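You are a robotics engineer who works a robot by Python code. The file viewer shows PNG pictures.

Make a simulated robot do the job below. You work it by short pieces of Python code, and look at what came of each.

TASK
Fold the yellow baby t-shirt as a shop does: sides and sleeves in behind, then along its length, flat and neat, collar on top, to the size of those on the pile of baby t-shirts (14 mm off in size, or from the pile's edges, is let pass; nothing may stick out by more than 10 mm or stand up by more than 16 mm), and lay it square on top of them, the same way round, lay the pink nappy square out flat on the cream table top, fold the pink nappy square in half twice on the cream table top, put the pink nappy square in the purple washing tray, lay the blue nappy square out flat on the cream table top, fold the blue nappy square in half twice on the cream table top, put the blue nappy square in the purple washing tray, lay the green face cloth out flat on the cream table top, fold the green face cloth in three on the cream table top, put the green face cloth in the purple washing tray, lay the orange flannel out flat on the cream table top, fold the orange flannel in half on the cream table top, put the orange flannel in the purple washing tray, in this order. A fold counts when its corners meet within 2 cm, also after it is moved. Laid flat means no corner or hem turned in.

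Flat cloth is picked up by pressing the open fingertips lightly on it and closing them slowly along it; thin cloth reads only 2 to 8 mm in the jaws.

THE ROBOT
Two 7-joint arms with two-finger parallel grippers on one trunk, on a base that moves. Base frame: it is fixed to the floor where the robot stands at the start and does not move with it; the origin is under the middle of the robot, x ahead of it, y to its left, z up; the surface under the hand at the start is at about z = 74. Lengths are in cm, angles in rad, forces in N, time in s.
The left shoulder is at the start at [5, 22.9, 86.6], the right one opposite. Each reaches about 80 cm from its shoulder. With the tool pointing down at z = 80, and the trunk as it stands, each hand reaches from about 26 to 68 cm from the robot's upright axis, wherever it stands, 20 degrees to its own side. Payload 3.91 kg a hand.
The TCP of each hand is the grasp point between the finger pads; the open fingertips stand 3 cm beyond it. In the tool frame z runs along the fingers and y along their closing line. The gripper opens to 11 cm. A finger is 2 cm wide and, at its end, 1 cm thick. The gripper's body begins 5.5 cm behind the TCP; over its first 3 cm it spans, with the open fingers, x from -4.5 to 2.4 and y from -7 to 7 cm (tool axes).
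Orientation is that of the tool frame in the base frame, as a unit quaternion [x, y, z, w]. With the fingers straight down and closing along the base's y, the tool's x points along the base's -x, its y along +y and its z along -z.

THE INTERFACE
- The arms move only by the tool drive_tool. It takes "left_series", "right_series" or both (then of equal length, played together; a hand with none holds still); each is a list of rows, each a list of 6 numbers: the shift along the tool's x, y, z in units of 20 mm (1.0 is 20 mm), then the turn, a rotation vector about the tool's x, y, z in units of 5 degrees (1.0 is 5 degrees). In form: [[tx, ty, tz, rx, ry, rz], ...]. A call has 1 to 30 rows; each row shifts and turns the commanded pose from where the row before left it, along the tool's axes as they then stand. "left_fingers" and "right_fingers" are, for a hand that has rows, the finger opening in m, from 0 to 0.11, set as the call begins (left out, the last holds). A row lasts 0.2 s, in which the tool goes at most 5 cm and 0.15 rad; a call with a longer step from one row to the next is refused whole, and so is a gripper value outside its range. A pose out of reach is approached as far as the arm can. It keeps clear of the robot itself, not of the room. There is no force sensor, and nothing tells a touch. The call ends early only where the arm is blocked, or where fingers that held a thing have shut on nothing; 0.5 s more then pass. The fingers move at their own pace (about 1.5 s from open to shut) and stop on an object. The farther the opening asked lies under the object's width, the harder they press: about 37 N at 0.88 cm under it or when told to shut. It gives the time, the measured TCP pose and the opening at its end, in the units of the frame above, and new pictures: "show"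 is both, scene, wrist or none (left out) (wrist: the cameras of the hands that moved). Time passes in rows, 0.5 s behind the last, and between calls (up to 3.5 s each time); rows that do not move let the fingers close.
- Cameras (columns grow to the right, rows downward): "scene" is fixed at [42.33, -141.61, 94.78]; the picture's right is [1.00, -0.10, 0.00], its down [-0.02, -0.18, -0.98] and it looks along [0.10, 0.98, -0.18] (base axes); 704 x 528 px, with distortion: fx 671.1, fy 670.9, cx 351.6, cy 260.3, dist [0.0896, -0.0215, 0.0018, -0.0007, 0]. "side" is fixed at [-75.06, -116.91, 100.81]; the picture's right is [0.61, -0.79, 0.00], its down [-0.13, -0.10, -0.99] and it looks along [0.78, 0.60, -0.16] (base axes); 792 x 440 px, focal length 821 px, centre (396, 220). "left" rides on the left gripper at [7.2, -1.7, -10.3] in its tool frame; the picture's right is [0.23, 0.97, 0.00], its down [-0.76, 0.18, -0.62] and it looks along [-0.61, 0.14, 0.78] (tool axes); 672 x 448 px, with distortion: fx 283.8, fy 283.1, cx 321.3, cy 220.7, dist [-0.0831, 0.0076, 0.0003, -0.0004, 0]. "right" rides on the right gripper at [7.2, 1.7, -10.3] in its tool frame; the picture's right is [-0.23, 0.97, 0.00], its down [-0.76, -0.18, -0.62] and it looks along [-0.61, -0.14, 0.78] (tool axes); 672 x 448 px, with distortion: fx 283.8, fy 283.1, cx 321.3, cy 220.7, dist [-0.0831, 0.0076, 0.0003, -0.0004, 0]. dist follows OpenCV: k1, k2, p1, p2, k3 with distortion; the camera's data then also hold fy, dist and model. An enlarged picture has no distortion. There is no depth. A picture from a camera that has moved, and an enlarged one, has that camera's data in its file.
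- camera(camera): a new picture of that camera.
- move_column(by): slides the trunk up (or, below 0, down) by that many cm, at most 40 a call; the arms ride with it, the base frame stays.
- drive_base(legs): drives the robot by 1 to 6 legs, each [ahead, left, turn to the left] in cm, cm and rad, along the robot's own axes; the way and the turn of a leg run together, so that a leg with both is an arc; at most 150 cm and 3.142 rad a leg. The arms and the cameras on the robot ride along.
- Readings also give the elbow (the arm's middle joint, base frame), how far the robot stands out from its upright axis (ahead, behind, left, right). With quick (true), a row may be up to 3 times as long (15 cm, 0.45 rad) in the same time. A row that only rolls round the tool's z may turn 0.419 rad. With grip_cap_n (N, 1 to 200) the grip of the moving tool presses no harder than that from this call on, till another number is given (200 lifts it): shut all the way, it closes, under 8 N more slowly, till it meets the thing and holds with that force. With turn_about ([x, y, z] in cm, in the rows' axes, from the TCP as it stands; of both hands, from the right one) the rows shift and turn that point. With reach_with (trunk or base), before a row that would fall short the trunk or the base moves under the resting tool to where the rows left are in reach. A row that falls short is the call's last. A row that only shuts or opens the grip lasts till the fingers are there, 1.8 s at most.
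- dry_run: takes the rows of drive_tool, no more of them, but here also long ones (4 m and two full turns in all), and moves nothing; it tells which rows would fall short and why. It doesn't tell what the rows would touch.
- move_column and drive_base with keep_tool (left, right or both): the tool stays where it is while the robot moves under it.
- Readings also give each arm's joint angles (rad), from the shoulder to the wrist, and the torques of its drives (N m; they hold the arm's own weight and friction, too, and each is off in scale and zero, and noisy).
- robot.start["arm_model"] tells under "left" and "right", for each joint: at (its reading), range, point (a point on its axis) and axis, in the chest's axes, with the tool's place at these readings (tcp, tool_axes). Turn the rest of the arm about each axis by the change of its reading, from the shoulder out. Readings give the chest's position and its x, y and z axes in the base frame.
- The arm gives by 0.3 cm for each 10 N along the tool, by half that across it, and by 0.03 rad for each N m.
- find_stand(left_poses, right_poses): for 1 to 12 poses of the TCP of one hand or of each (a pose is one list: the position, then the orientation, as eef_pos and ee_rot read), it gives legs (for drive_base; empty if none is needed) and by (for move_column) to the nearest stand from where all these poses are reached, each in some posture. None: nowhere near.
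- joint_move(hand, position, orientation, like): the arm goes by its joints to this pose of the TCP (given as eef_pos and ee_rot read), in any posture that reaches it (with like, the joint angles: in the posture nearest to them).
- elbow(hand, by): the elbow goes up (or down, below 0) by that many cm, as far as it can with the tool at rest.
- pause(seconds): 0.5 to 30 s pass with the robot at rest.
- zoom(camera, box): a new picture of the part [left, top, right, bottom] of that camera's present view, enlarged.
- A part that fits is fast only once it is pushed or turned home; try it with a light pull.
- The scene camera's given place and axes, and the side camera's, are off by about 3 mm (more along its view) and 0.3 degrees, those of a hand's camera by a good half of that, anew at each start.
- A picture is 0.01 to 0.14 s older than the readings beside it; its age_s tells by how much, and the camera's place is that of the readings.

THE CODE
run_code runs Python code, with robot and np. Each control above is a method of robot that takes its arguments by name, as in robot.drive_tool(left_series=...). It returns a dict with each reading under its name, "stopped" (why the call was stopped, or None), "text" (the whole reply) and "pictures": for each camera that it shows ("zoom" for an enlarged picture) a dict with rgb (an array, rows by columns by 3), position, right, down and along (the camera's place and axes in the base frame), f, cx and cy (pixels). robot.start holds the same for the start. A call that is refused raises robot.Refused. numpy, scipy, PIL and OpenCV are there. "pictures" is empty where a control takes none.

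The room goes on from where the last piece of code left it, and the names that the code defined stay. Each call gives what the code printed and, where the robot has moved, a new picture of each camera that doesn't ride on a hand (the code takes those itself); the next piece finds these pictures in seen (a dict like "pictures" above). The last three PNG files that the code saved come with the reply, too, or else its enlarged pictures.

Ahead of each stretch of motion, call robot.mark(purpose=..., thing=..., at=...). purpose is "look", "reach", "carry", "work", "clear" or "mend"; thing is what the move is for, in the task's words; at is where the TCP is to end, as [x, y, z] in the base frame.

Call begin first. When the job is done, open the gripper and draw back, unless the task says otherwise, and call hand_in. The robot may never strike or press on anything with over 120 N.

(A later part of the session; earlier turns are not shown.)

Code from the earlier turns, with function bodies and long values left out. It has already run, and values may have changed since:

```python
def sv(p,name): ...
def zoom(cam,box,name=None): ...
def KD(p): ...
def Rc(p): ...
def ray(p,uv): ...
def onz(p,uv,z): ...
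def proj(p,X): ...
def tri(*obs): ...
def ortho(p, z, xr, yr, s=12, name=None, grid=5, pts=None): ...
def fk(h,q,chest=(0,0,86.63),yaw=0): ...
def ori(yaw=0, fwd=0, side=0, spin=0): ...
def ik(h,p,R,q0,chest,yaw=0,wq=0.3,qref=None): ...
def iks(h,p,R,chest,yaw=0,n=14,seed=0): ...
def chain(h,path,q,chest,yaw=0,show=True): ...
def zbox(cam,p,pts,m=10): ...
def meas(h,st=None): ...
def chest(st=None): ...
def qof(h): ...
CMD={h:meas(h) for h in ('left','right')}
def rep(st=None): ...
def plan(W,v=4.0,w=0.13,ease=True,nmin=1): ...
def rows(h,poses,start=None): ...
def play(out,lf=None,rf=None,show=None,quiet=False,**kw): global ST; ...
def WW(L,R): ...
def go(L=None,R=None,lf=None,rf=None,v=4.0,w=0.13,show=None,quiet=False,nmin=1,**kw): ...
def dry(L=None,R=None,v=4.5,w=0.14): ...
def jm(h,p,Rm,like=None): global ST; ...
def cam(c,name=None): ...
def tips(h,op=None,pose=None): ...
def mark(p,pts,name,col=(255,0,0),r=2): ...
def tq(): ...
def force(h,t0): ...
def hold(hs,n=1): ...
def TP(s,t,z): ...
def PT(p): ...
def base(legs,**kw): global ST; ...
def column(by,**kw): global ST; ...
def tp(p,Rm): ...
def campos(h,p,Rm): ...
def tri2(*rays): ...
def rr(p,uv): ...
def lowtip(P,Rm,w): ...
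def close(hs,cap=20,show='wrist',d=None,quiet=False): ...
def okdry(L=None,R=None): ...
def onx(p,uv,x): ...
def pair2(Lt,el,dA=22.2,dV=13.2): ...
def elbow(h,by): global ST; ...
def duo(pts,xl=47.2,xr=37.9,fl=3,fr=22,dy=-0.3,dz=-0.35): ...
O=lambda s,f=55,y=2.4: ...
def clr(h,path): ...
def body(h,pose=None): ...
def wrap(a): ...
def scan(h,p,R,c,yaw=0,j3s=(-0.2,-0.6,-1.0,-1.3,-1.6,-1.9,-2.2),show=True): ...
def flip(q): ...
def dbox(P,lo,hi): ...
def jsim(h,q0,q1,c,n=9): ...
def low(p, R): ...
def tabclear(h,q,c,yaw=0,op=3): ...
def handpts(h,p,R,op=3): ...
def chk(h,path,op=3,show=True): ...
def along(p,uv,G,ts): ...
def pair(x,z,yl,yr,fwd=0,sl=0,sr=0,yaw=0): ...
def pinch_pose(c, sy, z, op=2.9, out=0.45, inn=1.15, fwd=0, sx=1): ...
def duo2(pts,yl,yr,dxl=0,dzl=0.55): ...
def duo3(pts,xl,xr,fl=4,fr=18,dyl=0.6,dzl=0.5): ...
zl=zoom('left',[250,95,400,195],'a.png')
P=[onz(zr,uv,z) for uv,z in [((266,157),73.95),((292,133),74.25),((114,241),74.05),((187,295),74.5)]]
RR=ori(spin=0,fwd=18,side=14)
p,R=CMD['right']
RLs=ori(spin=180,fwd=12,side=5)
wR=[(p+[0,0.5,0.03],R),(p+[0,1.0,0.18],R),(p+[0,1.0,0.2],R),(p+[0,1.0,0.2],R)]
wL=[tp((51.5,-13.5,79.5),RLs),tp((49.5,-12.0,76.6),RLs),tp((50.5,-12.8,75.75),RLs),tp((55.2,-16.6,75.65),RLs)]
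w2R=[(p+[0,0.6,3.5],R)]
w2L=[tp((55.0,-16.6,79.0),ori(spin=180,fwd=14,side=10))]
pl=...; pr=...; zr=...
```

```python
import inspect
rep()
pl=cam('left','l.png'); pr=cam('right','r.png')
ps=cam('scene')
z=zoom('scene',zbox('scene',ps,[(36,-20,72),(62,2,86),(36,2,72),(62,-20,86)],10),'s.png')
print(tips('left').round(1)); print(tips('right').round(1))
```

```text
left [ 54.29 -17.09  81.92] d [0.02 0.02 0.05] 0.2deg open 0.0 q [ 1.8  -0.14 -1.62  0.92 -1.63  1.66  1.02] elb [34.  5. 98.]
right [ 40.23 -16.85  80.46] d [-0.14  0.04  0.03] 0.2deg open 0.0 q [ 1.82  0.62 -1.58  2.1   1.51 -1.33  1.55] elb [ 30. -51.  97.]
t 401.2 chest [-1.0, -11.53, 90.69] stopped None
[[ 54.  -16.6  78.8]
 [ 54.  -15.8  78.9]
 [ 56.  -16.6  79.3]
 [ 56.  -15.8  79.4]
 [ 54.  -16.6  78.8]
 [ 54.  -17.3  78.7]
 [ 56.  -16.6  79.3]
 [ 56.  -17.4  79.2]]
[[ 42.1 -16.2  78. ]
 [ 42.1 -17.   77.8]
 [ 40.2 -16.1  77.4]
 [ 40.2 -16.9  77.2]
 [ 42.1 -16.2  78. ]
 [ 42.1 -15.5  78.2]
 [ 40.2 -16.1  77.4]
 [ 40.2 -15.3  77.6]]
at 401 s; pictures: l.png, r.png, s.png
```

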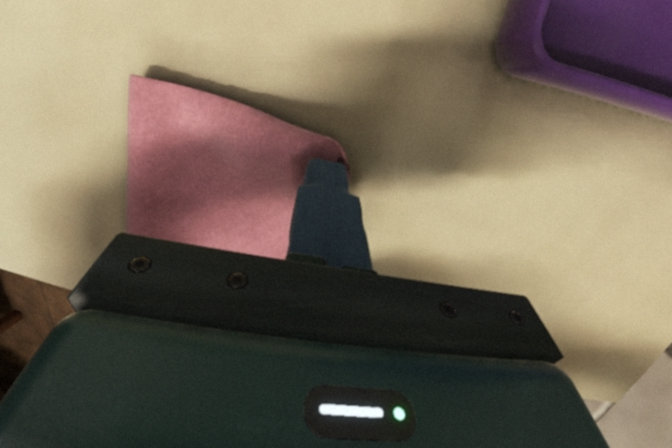

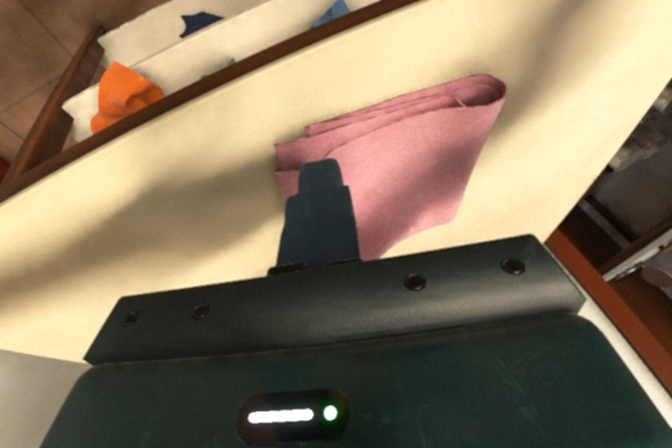

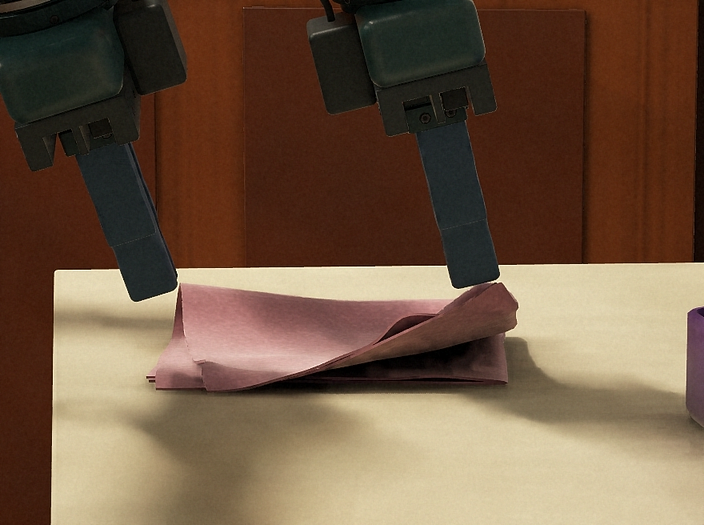

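```python
z=zoom('scene',zbox('scene',ps,[(50,-18,73),(59,-14,81)],4),'s.png')
pd_=cam('side')
z2=zoom('side',zbox('side',pd_,[(38,-20,73),(59,0,81),(38,0,73),(59,-20,81)],4),'d.png')
z3=zoom('left',[260,100,400,200],'l.png')
```

```text
at 401 s; pictures: s.png, d.png, l.png
```

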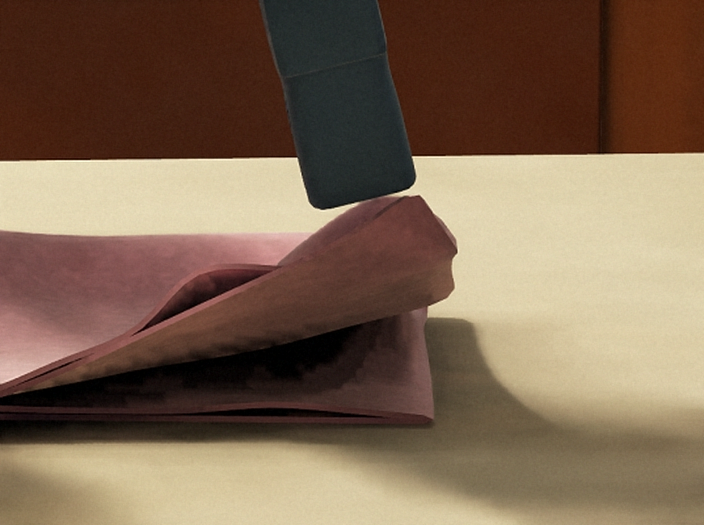

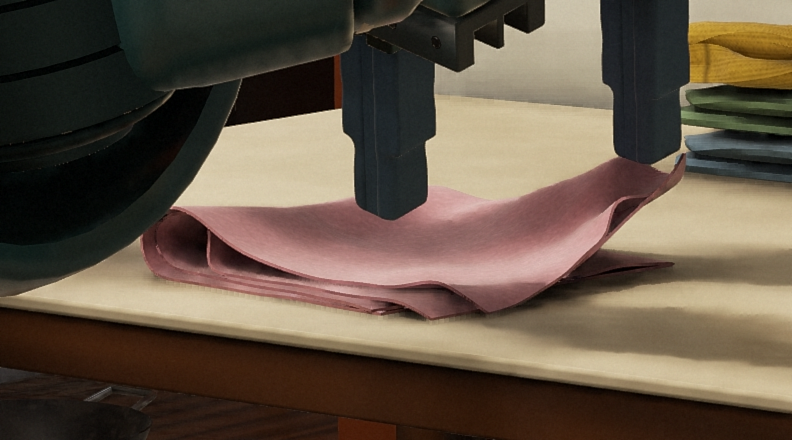

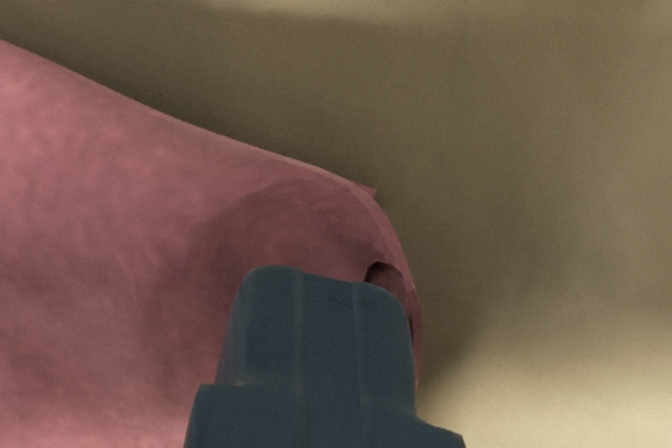

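```python
robot.mark(purpose='mend',thing='pink nappy square',at=[54.3,-17.1,83.2])
p,Rm=CMD['left']
go(L=[(p+np.array([0,0,1.3]),Rm)],lf=3.4,nmin=3)
pl=cam('left','l.png'); pr=cam('right')
z=zoom('scene',zbox('scene',ps,[(36,-20,72),(62,2,86),(36,2,72),(62,-20,86)],10),'s.png')
z2=zoom('side',zbox('side',pd_,[(38,-20,73),(59,0,81),(38,0,73),(59,-20,81)],4),'d.png')
```

```text
left [ 54.3  -17.06  83.11] d [ 0.03  0.05 -0.06] 0.1deg open 3.39 q [ 1.82 -0.15 -1.61  0.9  -1.62  1.69  1.01] elb [33.  5. 98.]
right [ 40.23 -16.84  80.41] d [-0.14  0.05 -0.02] 0.2deg open 0.0 q [ 1.82  0.62 -1.58  2.1   1.51 -1.32  1.55] elb [ 30. -51.  97.]
t 402.1 chest [-1.01, -11.53, 90.69] stopped None
at 402 s; pictures: scene, side, l.png, s.png, d.png
```

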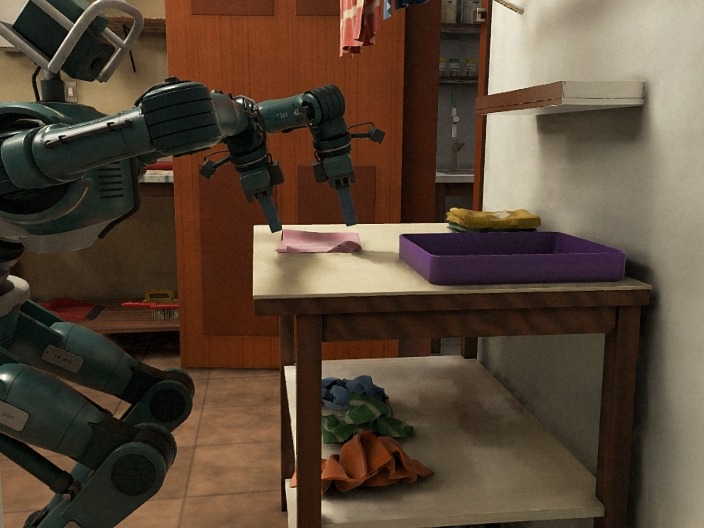

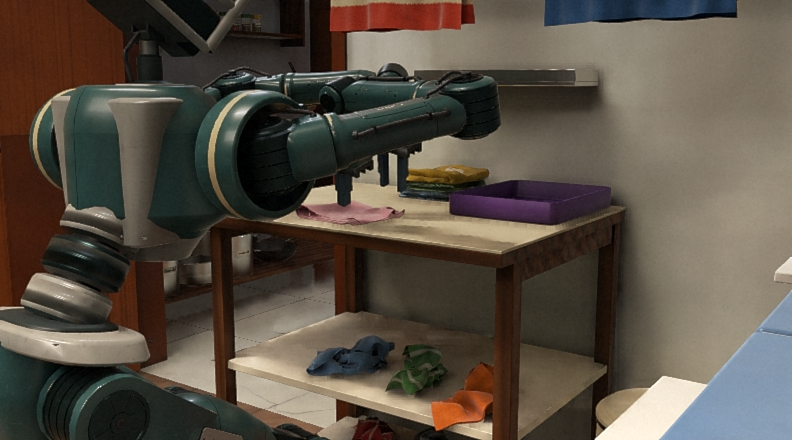

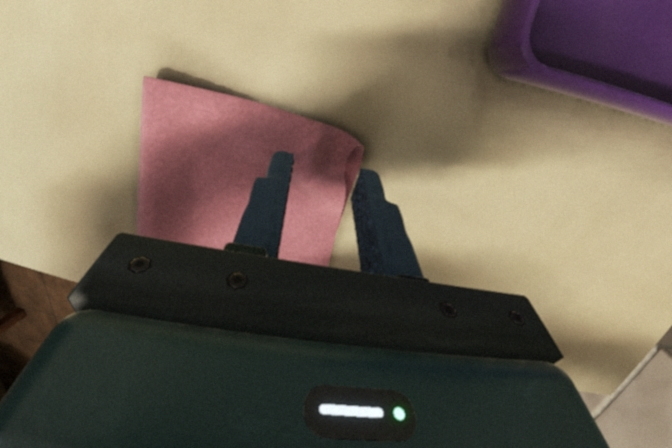

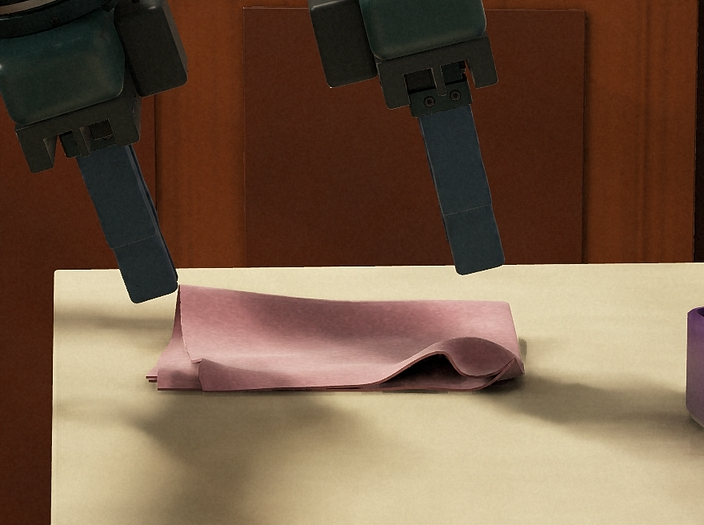

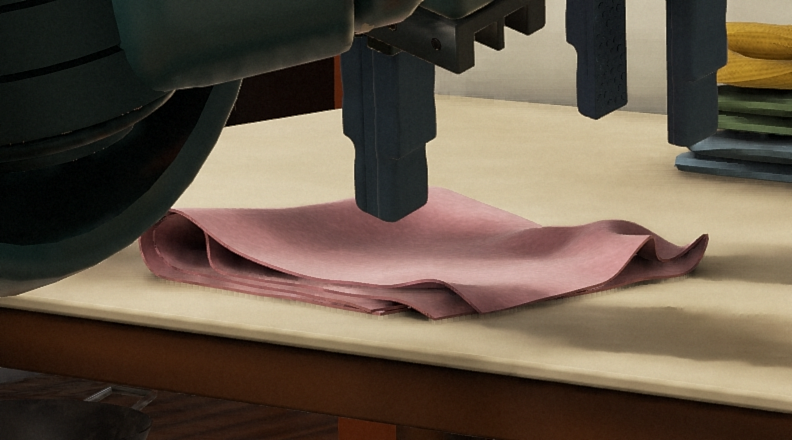

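```python
zs=zoom('scene',zbox('scene',ps,[(38,-19,73),(48,-15,77)],4),'s.png')
zd=zoom('side',zbox('side',pd_,[(38,-21,73),(46,-13,77),(38,-13,73)],4),'d.png')
zr=zoom('right',[250,100,370,200],'r.png')
```

```text
at 402 s; pictures: s.png, d.png, r.png
```

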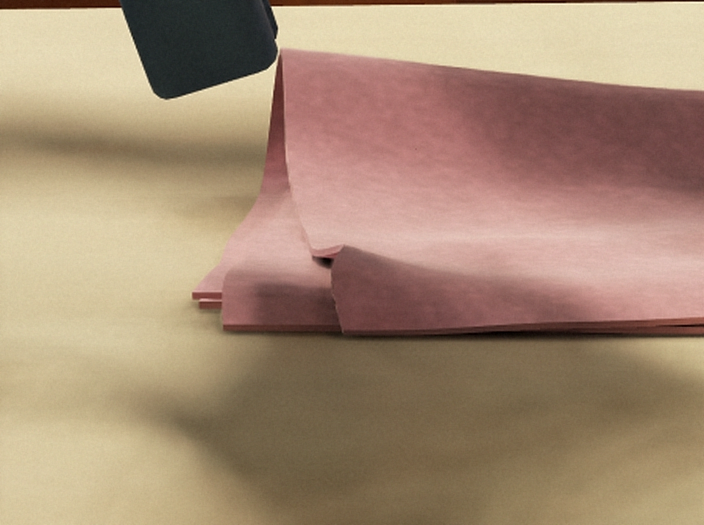

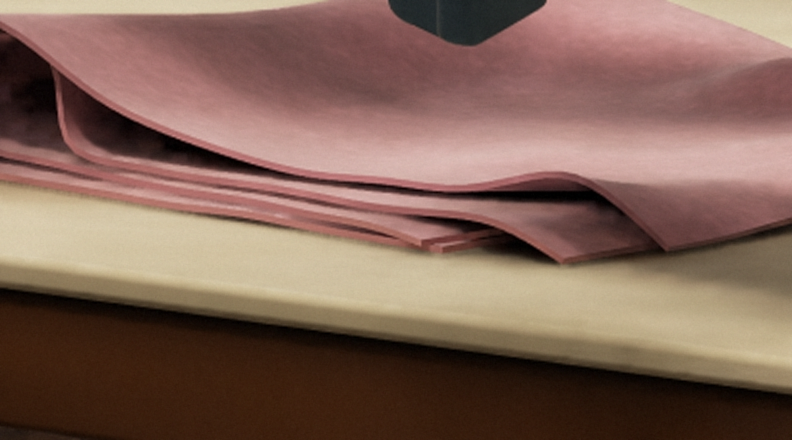

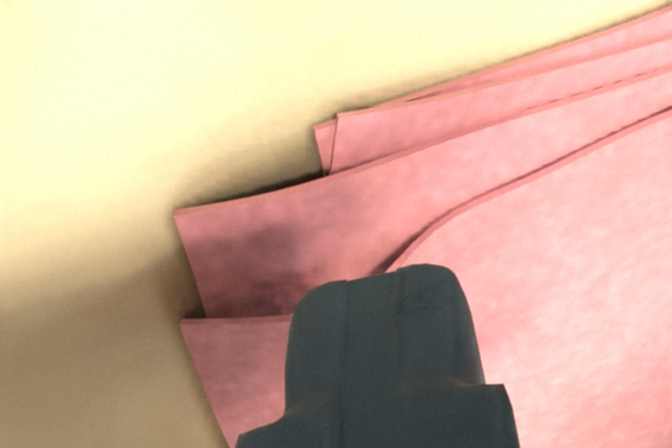

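```python
for nm,uv,zz in [('A',(314,126),73.9),('B',(337,114),74.1),('C',(174,211),73.9),('D',(181,320),73.9)]:
    print(nm,onz(zr,uv,zz).round(2))
for nm,uvs,uvd in [('A',(199,303),(440,248)),('B',(193,294),(424,241)),('C',(223,326),(562,259)),('D',(343,331),(667,247))]:
    print(nm,tri((zs,uvs),(zd,uvd)))
ortho(pr,74.2,(35,62),(-24,2),s=24,name='o1.png',grid=2)
ortho(pl,75.0,(40,62),(-24,2),s=24,name='o2.png',grid=2)
```

```text
A [ 40.78 -16.03  73.9 ]
B [ 40.6 -15.7  74.1]
C [ 41.22 -18.26  73.9 ]
D [ 43.12 -18.88  73.9 ]
A (array([ 40.31, -15.88,  74.43]), [0.19, 0.19])
B (array([ 40.21, -15.62,  74.53]), [0.19, 0.19])
C (array([ 40.72, -18.14,  74.42]), [0.2, 0.2])
D (array([ 42.63, -18.77,  74.42]), [0.2, 0.2])
at 402 s; pictures: o1.png, o2.png
```

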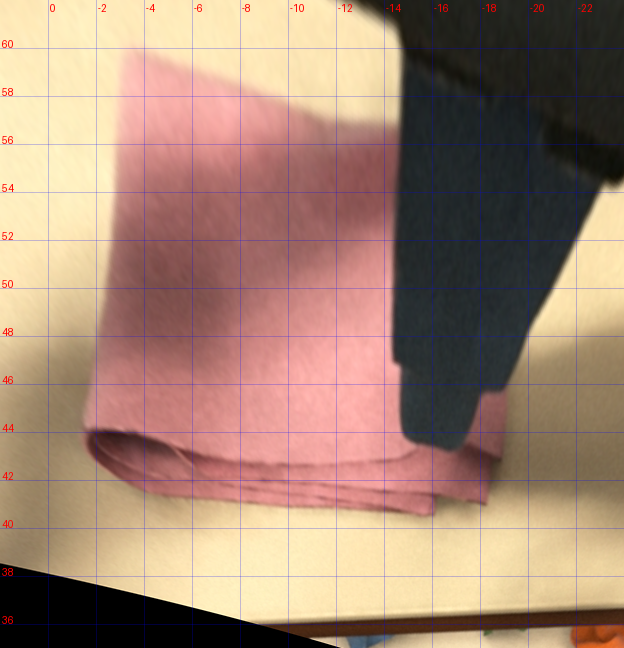

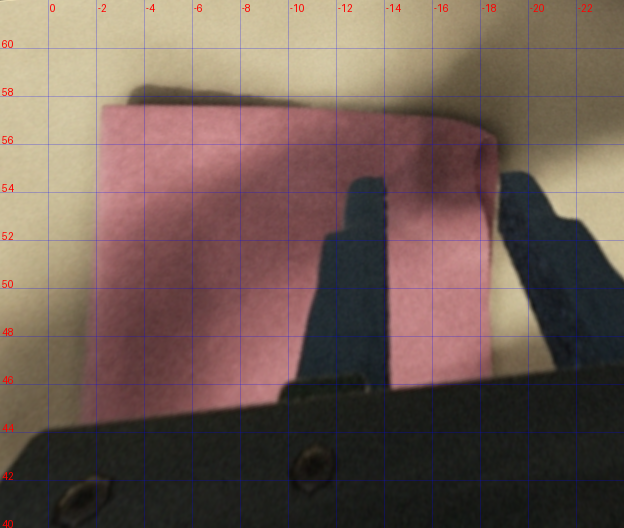

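```python
print('apex',tri((zs,(343,247)),(zd,(550,175))))
print('foot',tri((zs,(313,254)),(zd,(450,188))))
print('Cbump',tri((zs,(229,272)),(zd,(475,214))))
# near edge of D in side zoom, on vertical plane through its hem
def onplane(p,uv,P0,n):
    d=ray(p,uv)[0]; o=np.array(p['position']); return o+d*((np.array(P0)-o)@n)/(d@n)
n=np.array([1,0.07,0.]);n/=np.linalg.norm(n)
for uv in [(667,247),(640,222),(610,193),(580,177),(550,174),(500,182),(450,188),(380,183),(300,172),(200,140),(100,85),(0,17)]:
    print('D',uv,onplane(zd,uv,(42.63,-18.77,74.42),n).round(2))
for uv in [(562,259),(530,238),(500,222),(470,213),(400,207),(300,190),(200,170),(100,157)]:
    print('C',uv,onplane(zd,uv,(40.72,-18.14,74.42),n).round(2))
zf=zoom('scene',zbox('scene',ps,[(47,-19,73),(58,-15,77)],4),'s.png')
zg=zoom('side',zbox('side',pd_,[(48,-21,73),(58,-13,77),(48,-13,73),(58,-21,73)],4),'d.png')
```

```text
apex (array([ 42.66, -16.24,  75.37]), [0.19, 0.19])
foot (array([ 42.17, -14.48,  75.01]), [0.22, 0.22])
Cbump (array([ 40.81, -16.2 ,  74.97]), [0.18, 0.18])
D (667, 247) [ 42.63 -18.75  74.62]
D (640, 222) [ 42.59 -18.21  74.99]
D (610, 193) [ 42.55 -17.61  75.41]
D (580, 177) [ 42.51 -17.    75.62]
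D (550, 174) [ 42.46 -16.39  75.62]
D (500, 182) [ 42.39 -15.37  75.39]
D (450, 188) [ 42.32 -14.33  75.2 ]
D (380, 183) [ 42.22 -12.88  75.15]
D (300, 172) [ 42.1  -11.2   75.19]
D (200, 140) [41.95 -9.08 75.54]
D (100, 85) [41.8  -6.93 76.3 ]
D (0, 17) [41.65 -4.77 77.29]
C (562, 259) [ 40.72 -18.12  74.62]
C (530, 238) [ 40.67 -17.48  74.9 ]
C (500, 222) [ 40.63 -16.88  75.11]
C (470, 213) [ 40.59 -16.27  75.21]
C (400, 207) [ 40.49 -14.84  75.17]
C (300, 190) [ 40.34 -12.78  75.27]
C (200, 170) [ 40.2  -10.68  75.41]
C (100, 157) [40.05 -8.56 75.44]
at 402 s; pictures: s.png, d.png
```

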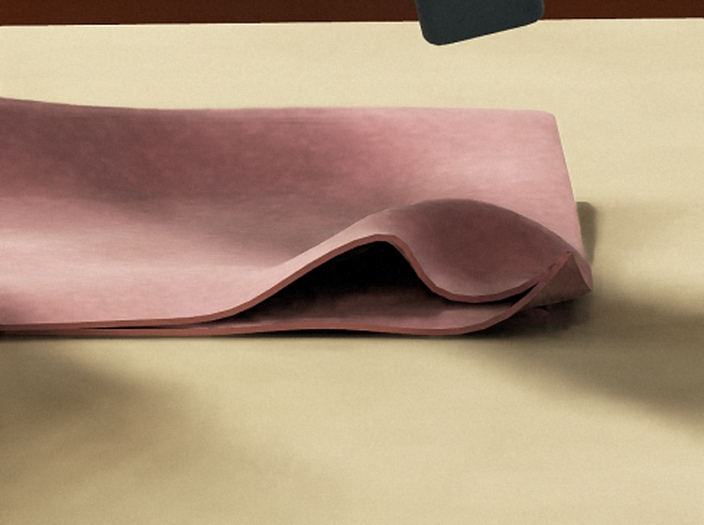

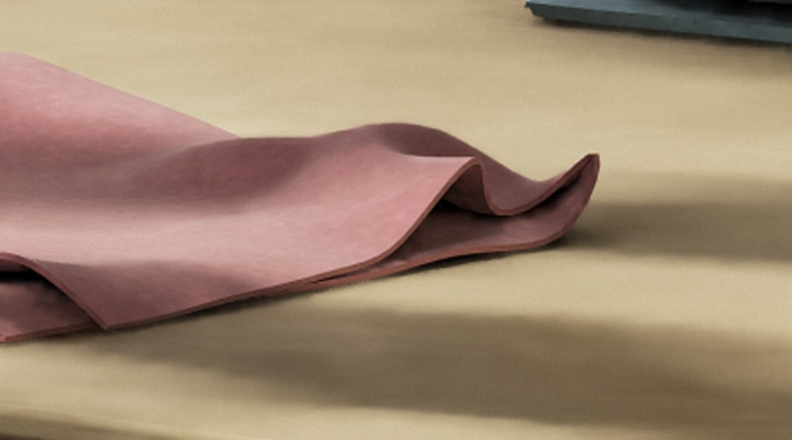

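```python
zl=zoom('left',[280,100,400,200],'l.png')
print('tip scene/side',tri((zf,(572,250)),(zg,(598,155))))
print('ruck',tri((zf,(380,238)),(zg,(472,158))))
print('dip',tri((zf,(470,299)),(zg,(500,212))))
print('Cend',tri((zf,(470,331)),(zg,(540,245))))
```

```text
tip scene/side (array([ 55.98, -19.05,  75.7 ]), [0.22, 0.22])
ruck (array([ 52.7 , -18.74,  75.96]), [0.27, 0.27])
dip (array([ 54.31, -18.13,  74.76]), [0.25, 0.25])
Cend (array([ 54.21, -19.09,  74.32]), [0.21, 0.21])
at 402 s; pictures: l.png
```

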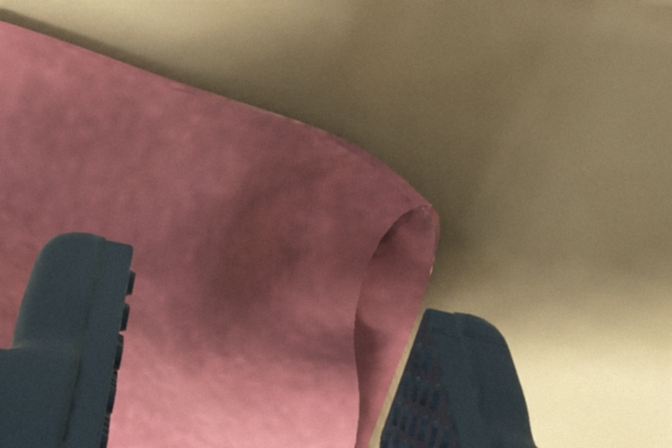

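```python
print(onz(zl,(428,205),75.9),onz(zl,(412,330),74.6),onz(zl,(372,440),74.6),onz(zl,(355,320),75.0))
print([onz(zl,uv,75.6).round(2) for uv in [(320,127),(200,90),(50,38)]])
print(tri((zl,(428,205)),(zf,(572,250))))
RLp=ori(spin=180,fwd=6,side=3)
print(tips('left',2.3,tp((55.5,-18.0,74.9),RLp)).round(2))
clr('left',[tp((58.5,-18.0,75.6),RLp),tp((55.5,-18.0,74.9),RLp)])
RRp=ori(spin=0,fwd=16,side=5)
print(tips('right',2.3,tp((45.2,-18.2,74.2),RRp)).round(2))
clr('right',[tp((45.2,-18.2,74.2),RRp),tp((43.2,-18.2,74.2),RRp)])
```

```text
[ 56.48486023 -18.41562584  75.9       ] [ 54.31812906 -18.78400772  74.6       ] [ 52.29931353 -18.64291957  74.6       ] [ 54.33625161 -17.82115068  75.        ]
[array([ 57.16, -16.56,  75.6 ]), array([ 57.25, -14.69,  75.6 ]), array([ 57.45, -12.34,  75.6 ])]
(array([ 56.22, -18.42,  75.36]), [0.19, 0.19])
[[ 54.51 -16.85  74.86]
 [ 54.51 -16.05  74.9 ]
 [ 56.49 -16.86  75.06]
 [ 56.49 -16.06  75.11]
 [ 54.51 -19.14  74.74]
 [ 54.51 -19.94  74.69]
 [ 56.49 -19.15  74.94]
 [ 56.49 -19.95  74.9 ]]
[ 1.71 -0.36 -1.62  0.34 -1.54  1.61  0.69] elb [32. -1. 95.] wrist [ 56.1 -19.1  97.4] cam [ 64.3 -17.   89.6]
[ 1.75 -0.19 -1.7   0.75 -1.44  1.57  0.92] elb [34.  4. 96.] wrist [ 53.2 -19.1  96.7] cam [ 61.3 -17.   88.9]
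[[ 46.16 -19.37  74.37]
 [ 46.16 -20.17  74.3 ]
 [ 44.24 -19.32  73.83]
 [ 44.24 -20.12  73.76]
 [ 46.16 -17.08  74.57]
 [ 46.16 -16.28  74.64]
 [ 44.24 -17.03  74.03]
 [ 44.24 -16.23  74.1 ]]
[ 1.81  0.55 -1.7   1.92  1.5  -1.36  1.4 ] elb [ 31. -49.  97.] wrist [ 39.1 -20.   95.3] cam [ 34.6 -17.4  85.1]
[ 1.84  0.56 -1.71  2.    1.51 -1.36  1.46] elb [ 30. -49.  98.] wrist [ 37.1 -20.   95.3] cam [ 32.6 -17.4  85.1]
at 402 s; pictures: none, as the robot has not moved
```

```python
RLp=ori(spin=180,fwd=14,side=3)
RRp=ori(spin=0,fwd=16,side=4)
wl=[low((57.9,-18.35,77.2),RLp),low((57.8,-18.35,75.4),RLp)]
wr=[low((43.6,-18.2,76.8),RRp),low((44.6,-18.3,75.8),RRp)]
clr('left',wl)
print(okdry(L=wl,R=wr))
robot.mark(purpose='mend',thing='pink nappy square',at=list(low((55.2,-18.35,74.7),RLp)[0]))
go(L=wl,R=wr,lf=2.2,rf=2.2,v=2.0,quiet=True)
go(L=[low((55.9,-18.35,75.2),RLp),low((55.2,-18.35,74.72),RLp)],v=0.7)
zf=zoom('scene',zbox('scene',ps,[(39,-19,73),(59,-15,78)],4),'s.png')
zl=zoom('left',[260,100,400,200],'l.png'); zr=zoom('right',[250,90,400,200],'r.png')
```

```text
[ 1.76 -0.23 -1.65  0.67 -1.58  1.53  0.88] elb [33.  3. 96.] wrist [ 53.5 -19.5  98.8] cam [ 62.6 -17.4  92.2]
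[ 1.73 -0.21 -1.66  0.7  -1.6   1.5   0.91] elb [33.  3. 95.] wrist [ 53.4 -19.5  97. ] cam [ 62.5 -17.4  90.4]
True
left [ 55.47 -18.49  77.91] d [0.03 0.03 0.04] 0.2deg open 2.21 q [ 1.72 -0.13 -1.62  0.92 -1.65  1.53  1.04] elb [34.  5. 95.]
right [ 44.64 -18.52  78.98] d [-0.09  0.    0.03] 0.2deg open 2.21 q [ 1.81  0.54 -1.64  1.9   1.52 -1.43  1.38] elb [ 31. -49.  97.]
t 404.8 chest [-1.01, -11.53, 90.69] stopped None
at 405 s; pictures: scene, side, s.png, l.png, r.png
```

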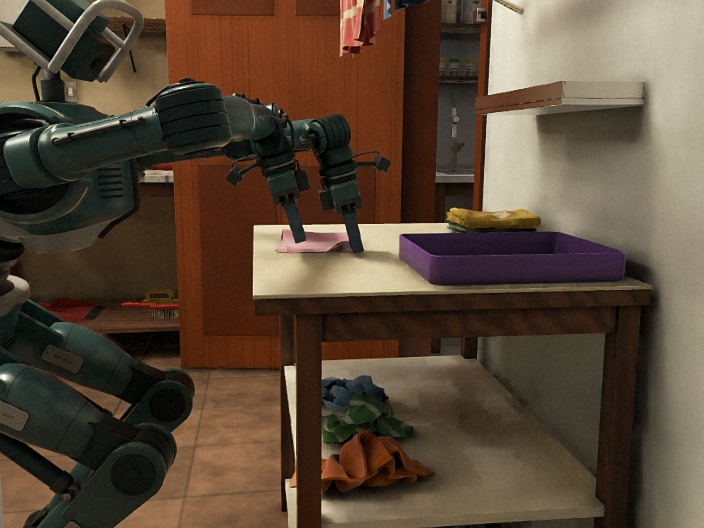

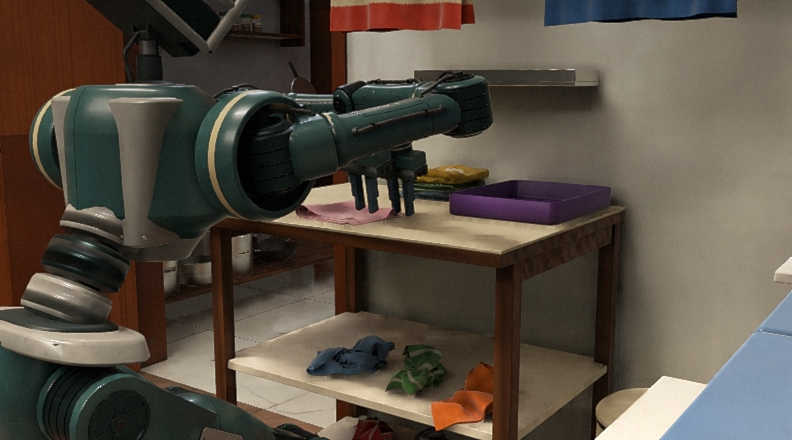

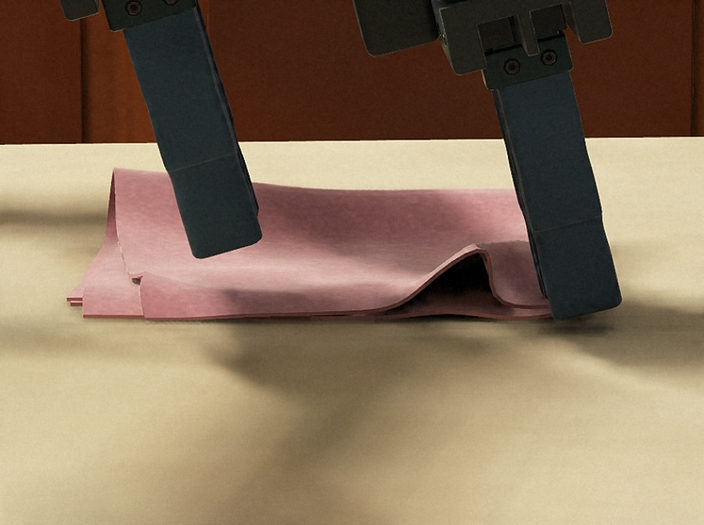

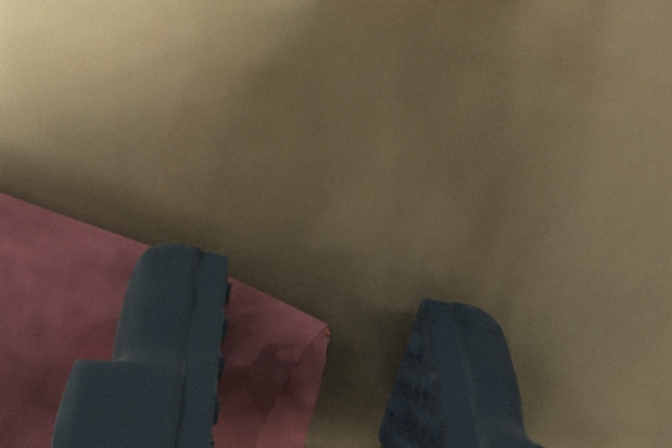

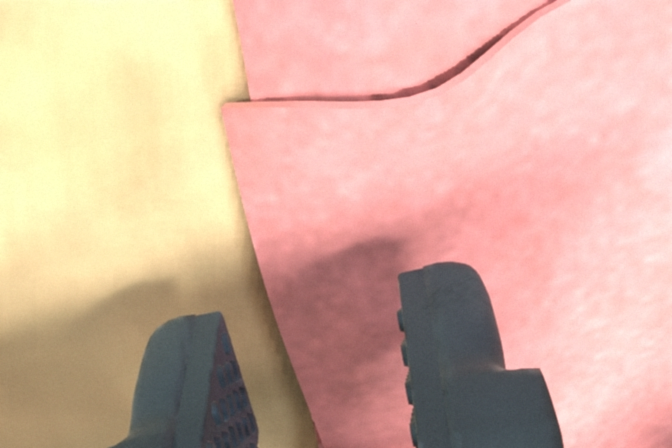

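```python
robot.mark(purpose='mend',thing='pink nappy square',at=list(low((42.8,-18.3,73.98),RRp)[0]))
go(L=[low((55.2,-18.35,74.6),RLp)],R=[low((44.55,-18.3,73.98),RRp)],v=1.0,quiet=True)
go(R=[low((42.8,-18.3,73.98),RRp)],v=0.5)
zf=zoom('scene',zbox('scene',ps,[(39,-19,73),(59,-15,78)],4),'s.png')
zd=zoom('side',zbox('side',pd_,[(38,-21,73),(46,-13,77),(38,-13,73)],4),'d.png'); zr=zoom('right',[250,90,400,200],'r.png')
```

```text
left [ 55.47 -18.49  77.87] d [0.03 0.03 0.12] 0.2deg open 2.21 q [ 1.72 -0.13 -1.62  0.92 -1.65  1.53  1.04] elb [34.  5. 95.]
right [ 42.85 -18.49  77.13] d [-0.08  0.03 -0.  ] 0.3deg open 2.21 q [ 1.8   0.56 -1.67  1.98  1.48 -1.4   1.45] elb [ 31. -49.  97.]
t 407.1 chest [-1.02, -11.53, 90.72] stopped None
at 407 s; pictures: scene, side, s.png, d.png, r.png
```

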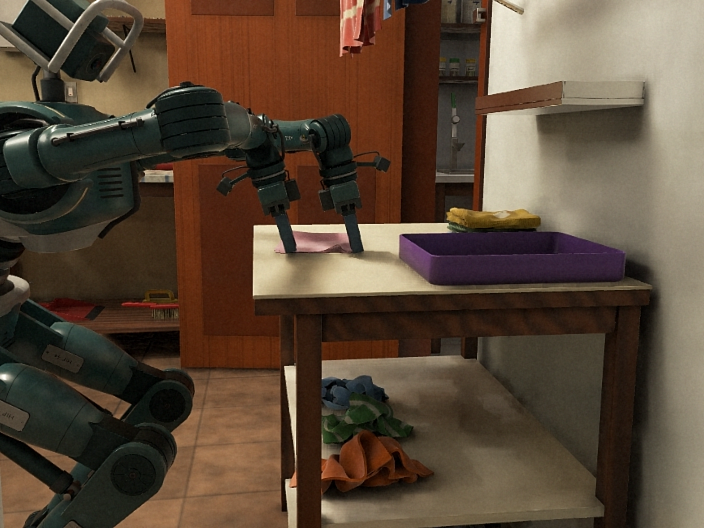

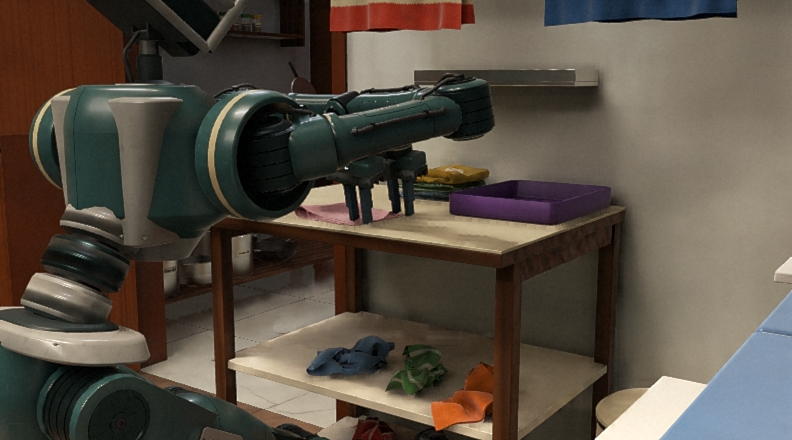

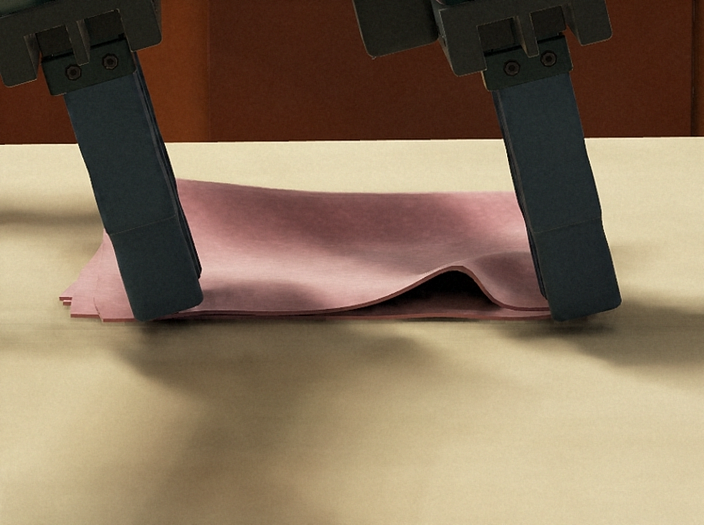

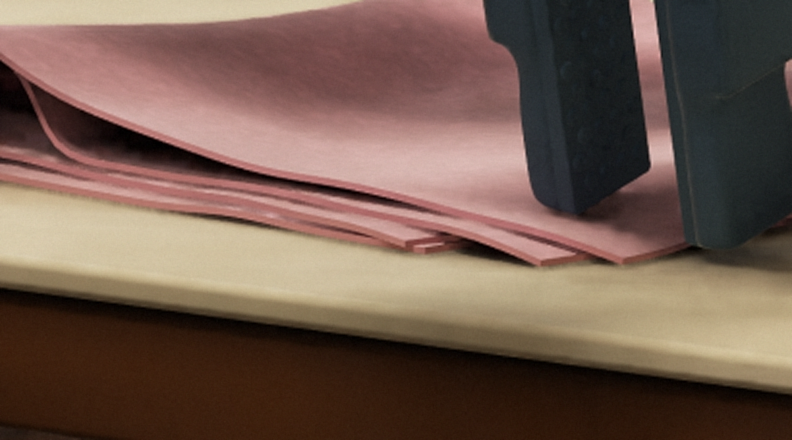

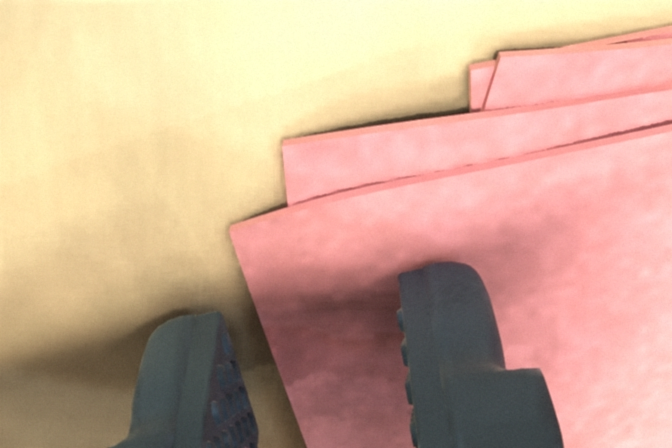

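```python
def pr_(z,items):
    for nm,uv,zz in items: print(nm,onz(z,uv,zz).round(2))
pr_(zr,[('A',(470,64),73.9),('B',(498,52),74.1),('C',(282,140),73.9),('D',(230,226),73.9)])
go(R=[low((42.05,-18.3,73.98),RRp)],v=0.4)
zf=zoom('scene',zbox('scene',ps,[(39,-19,73),(59,-15,78)],4),'s.png')
zr=zoom('right',[250,90,400,200],'r.png'); zl=zoom('left',[260,110,400,220],'l.png')
```

```text
A [ 40.48 -15.84  73.9 ]
B [ 40.3  -15.55  74.1 ]
C [ 40.75 -18.07  73.9 ]
D [ 41.72 -18.99  73.9 ]
left [ 55.47 -18.49  77.87] d [0.03 0.03 0.12] 0.3deg open 2.21 q [ 1.72 -0.13 -1.62  0.92 -1.65  1.53  1.04] elb [34.  5. 95.]
right [ 42.12 -18.48  77.15] d [-0.06  0.04  0.02] 0.3deg open 2.21 q [ 1.8   0.56 -1.67  2.    1.48 -1.4   1.47] elb [ 31. -49.  97.]
t 407.9 chest [-1.02, -11.53, 90.72] stopped None
at 408 s; pictures: scene, side, s.png, r.png, l.png
```

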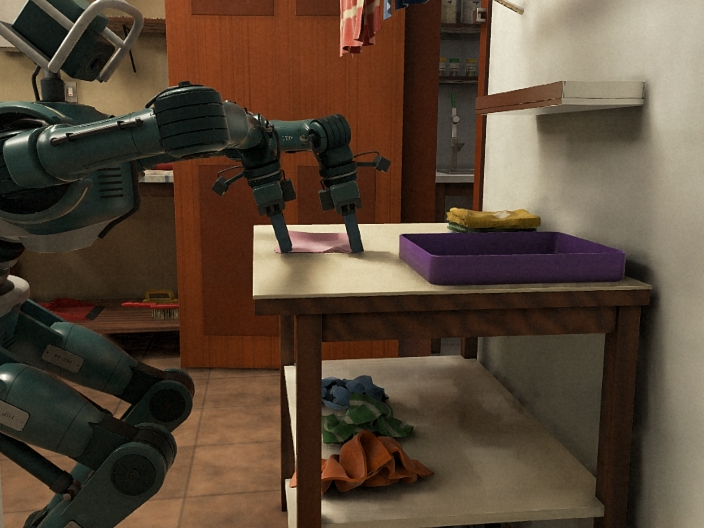

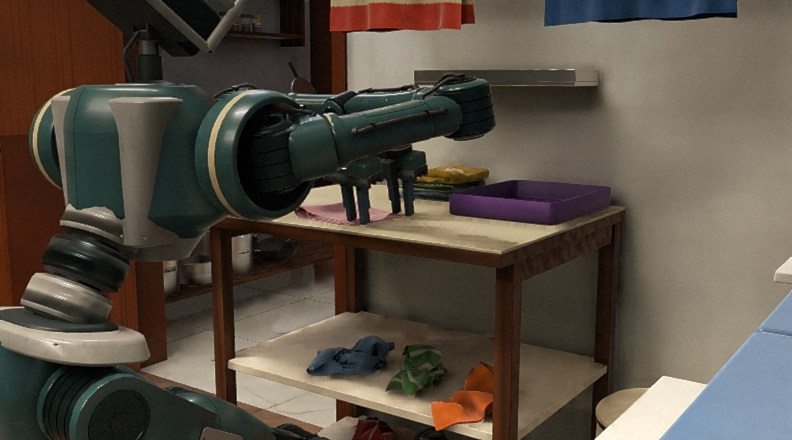

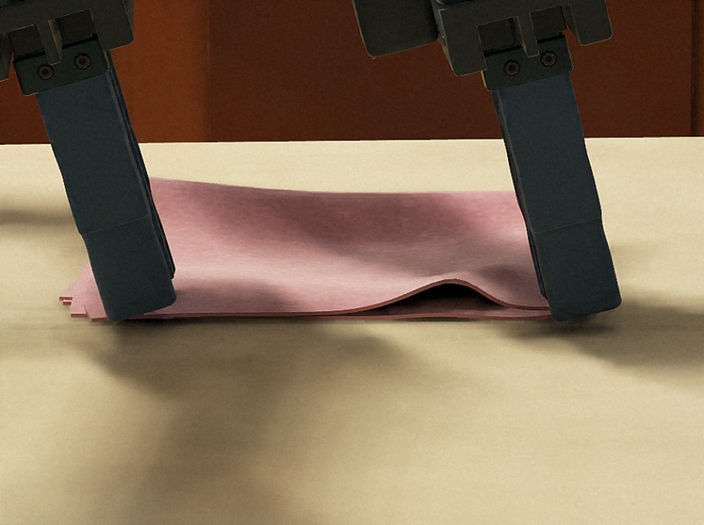

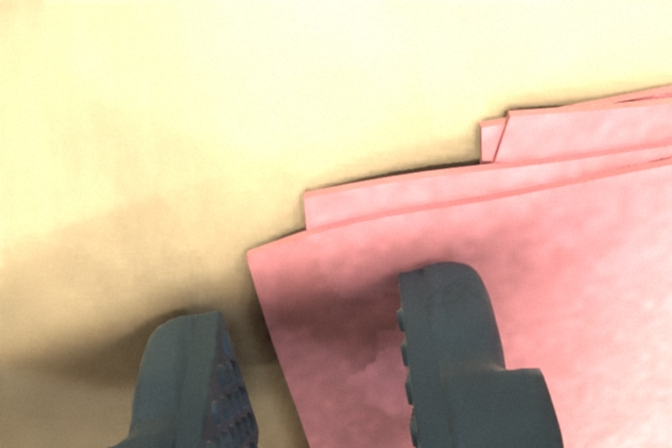

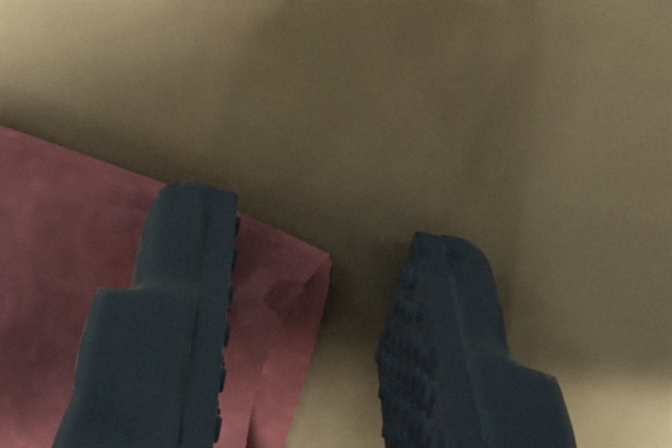

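```python
pr_(zr,[('A',(480,122),73.9),('B',(508,111),74.1),('C',(304,192),73.9),('D',(247,252),73.95),('Dh',(305,440),73.95)])
print('lower far corner',onz(z3,(376,190),74.75))
pr_(zl,[('tip',(331,256),74.9),('Chem',(287,440),74.6),('Dhem',(247,440),74.8)])
print(tips('left').round(2)); print(tips('right').round(2))
```

```text
A [ 40.52 -15.84  73.9 ]
B [ 40.33 -15.54  74.1 ]
C [ 40.8  -18.04  73.9 ]
D [ 41.4  -18.94  73.95]
Dh [ 45.14 -19.08  73.95]
lower far corner [ 56.37751236 -16.99569439  74.75      ]
tip [ 56.4  -18.68  74.9 ]
Chem [ 53.53 -18.72  74.6 ]
Dhem [ 53.49 -18.14  74.8 ]
[[ 55.22 -17.21  74.78]
 [ 55.22 -16.41  74.83]
 [ 57.16 -17.23  75.27]
 [ 57.16 -16.43  75.31]
 [ 55.23 -19.42  74.66]
 [ 55.23 -20.22  74.62]
 [ 57.17 -19.44  75.14]
 [ 57.17 -20.24  75.1 ]]
[[ 43.91 -19.4   74.47]
 [ 43.91 -20.2   74.41]
 [ 41.99 -19.35  73.92]
 [ 41.99 -20.15  73.86]
 [ 43.92 -17.19  74.63]
 [ 43.92 -16.4   74.69]
 [ 42.   -17.15  74.08]
 [ 42.   -16.35  74.14]]
at 408 s; pictures: none, as the robot has not moved
```

```python
RLp=ori(spin=180,fwd=14,side=8); RRp=ori(spin=0,fwd=16,side=6.5)
robot.mark(purpose='mend',thing='pink nappy square',at=list(low((42.0,-17.3,73.8),RRp)[0]))
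go(L=[low((55.2,-18.35,74.55),RLp)],R=[low((42.0,-18.05,74.02),RRp)],rf=2.75,nmin=2,quiet=True)
go(R=[low((42.0,-18.05,73.8),RRp)],nmin=1)
close(['left','right'],cap=25,d={'left':(0,0.8,0),'right':(0,0.8,0)},show=None)
zf=zoom('scene',zbox('scene',ps,[(39,-19,73),(59,-15,78)],4),'s.png')
zr=zoom('right',[250,90,400,200],'r.png'); zl=zoom('left',[260,110,400,220],'l.png')
```

```text
left [ 55.47 -18.73  77.83] d [0.03 0.06 0.16] 0.1deg open 2.18 q [ 1.72 -0.2  -1.66  0.83 -1.66  1.58  1.  ] elb [34.  3. 95.]
right [ 42.08 -18.36  77.05] d [-0.05  0.05  0.11] 0.2deg open 2.69 q [ 1.78  0.58 -1.66  2.01  1.48 -1.38  1.47] elb [ 30. -50.  96.]
t 409.2 chest [-1.03, -11.53, 90.73] stopped None
left [ 55.38 -18.02  77.79] d [-0.06 -0.03  0.12] 0.1deg open 0.0 q [ 1.73 -0.17 -1.66  0.88 -1.66  1.58  1.02] elb [34.  4. 95.]
right [ 42.09 -17.58  77.06] d [-0.04  0.03  0.12] 0.3deg open 0.08 q [ 1.78  0.56 -1.66  2.    1.48 -1.38  1.49] elb [ 31. -49.  96.]
t 410.5 chest [-1.03, -11.53, 90.73] stopped None
at 411 s; pictures: scene, side, s.png, r.png, l.png
```

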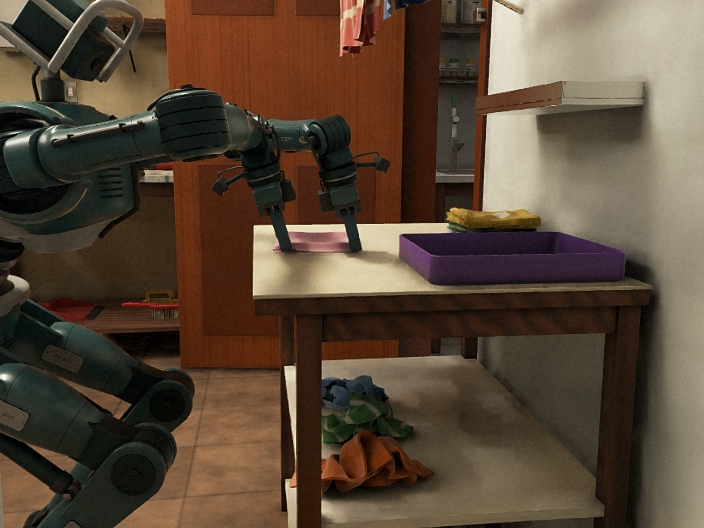

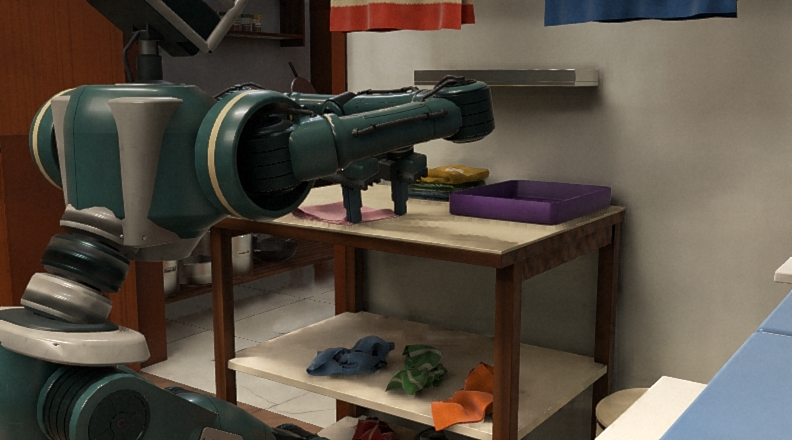

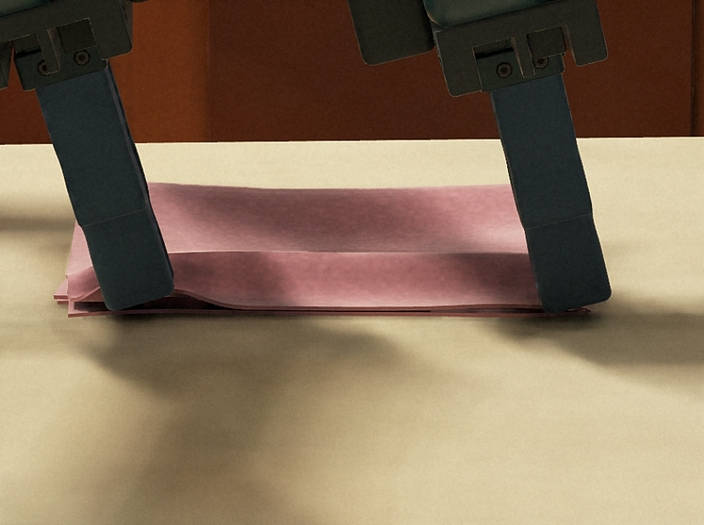

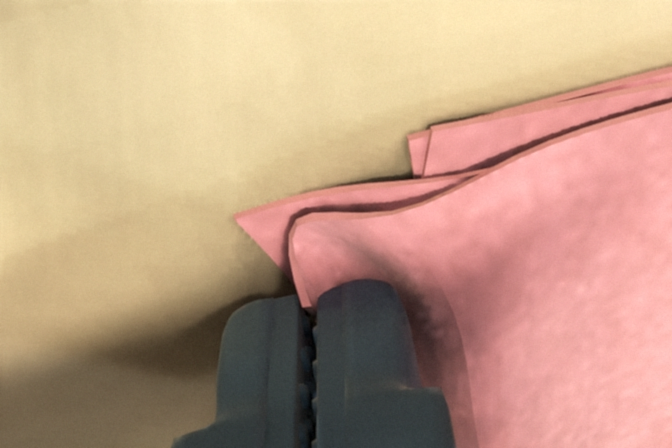

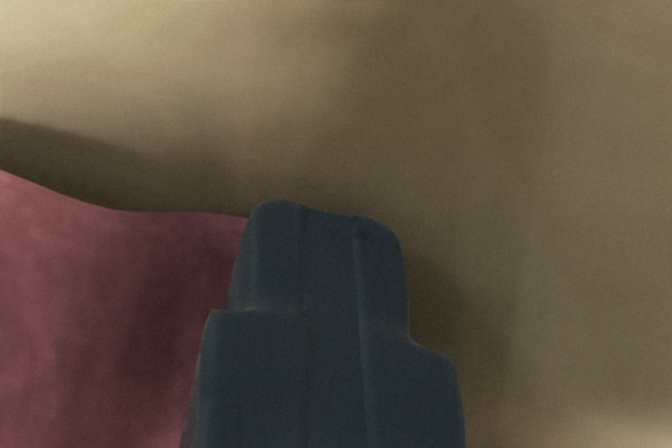

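```python
rep()
ps=cam('scene'); pd_=cam('side'); pl=cam('left'); pr=cam('right')
zs=zoom('scene',zbox('scene',ps,[(39,-19,73),(48,-15,77)],4),'s.png')
zf=zoom('scene',zbox('scene',ps,[(50,-19,73),(59,-15,77)],4),'s2.png')
zd=zoom('side',zbox('side',pd_,[(38,-20,73),(59,0,78),(38,0,73),(59,-20,78)],4),'d.png')
```

```text
left [ 55.38 -18.02  77.79] d [-0.06 -0.03  0.12] 0.1deg open 0.0 q [ 1.73 -0.17 -1.66  0.88 -1.66  1.58  1.02] elb [34.  4. 95.]
right [ 42.09 -17.58  77.06] d [-0.04  0.03  0.12] 0.3deg open 0.08 q [ 1.78  0.56 -1.66  2.    1.48 -1.38  1.49] elb [ 31. -49.  96.]
t 410.5 chest [-1.03, -11.53, 90.73] stopped None
at 411 s; pictures: s.png, s2.png, d.png
```

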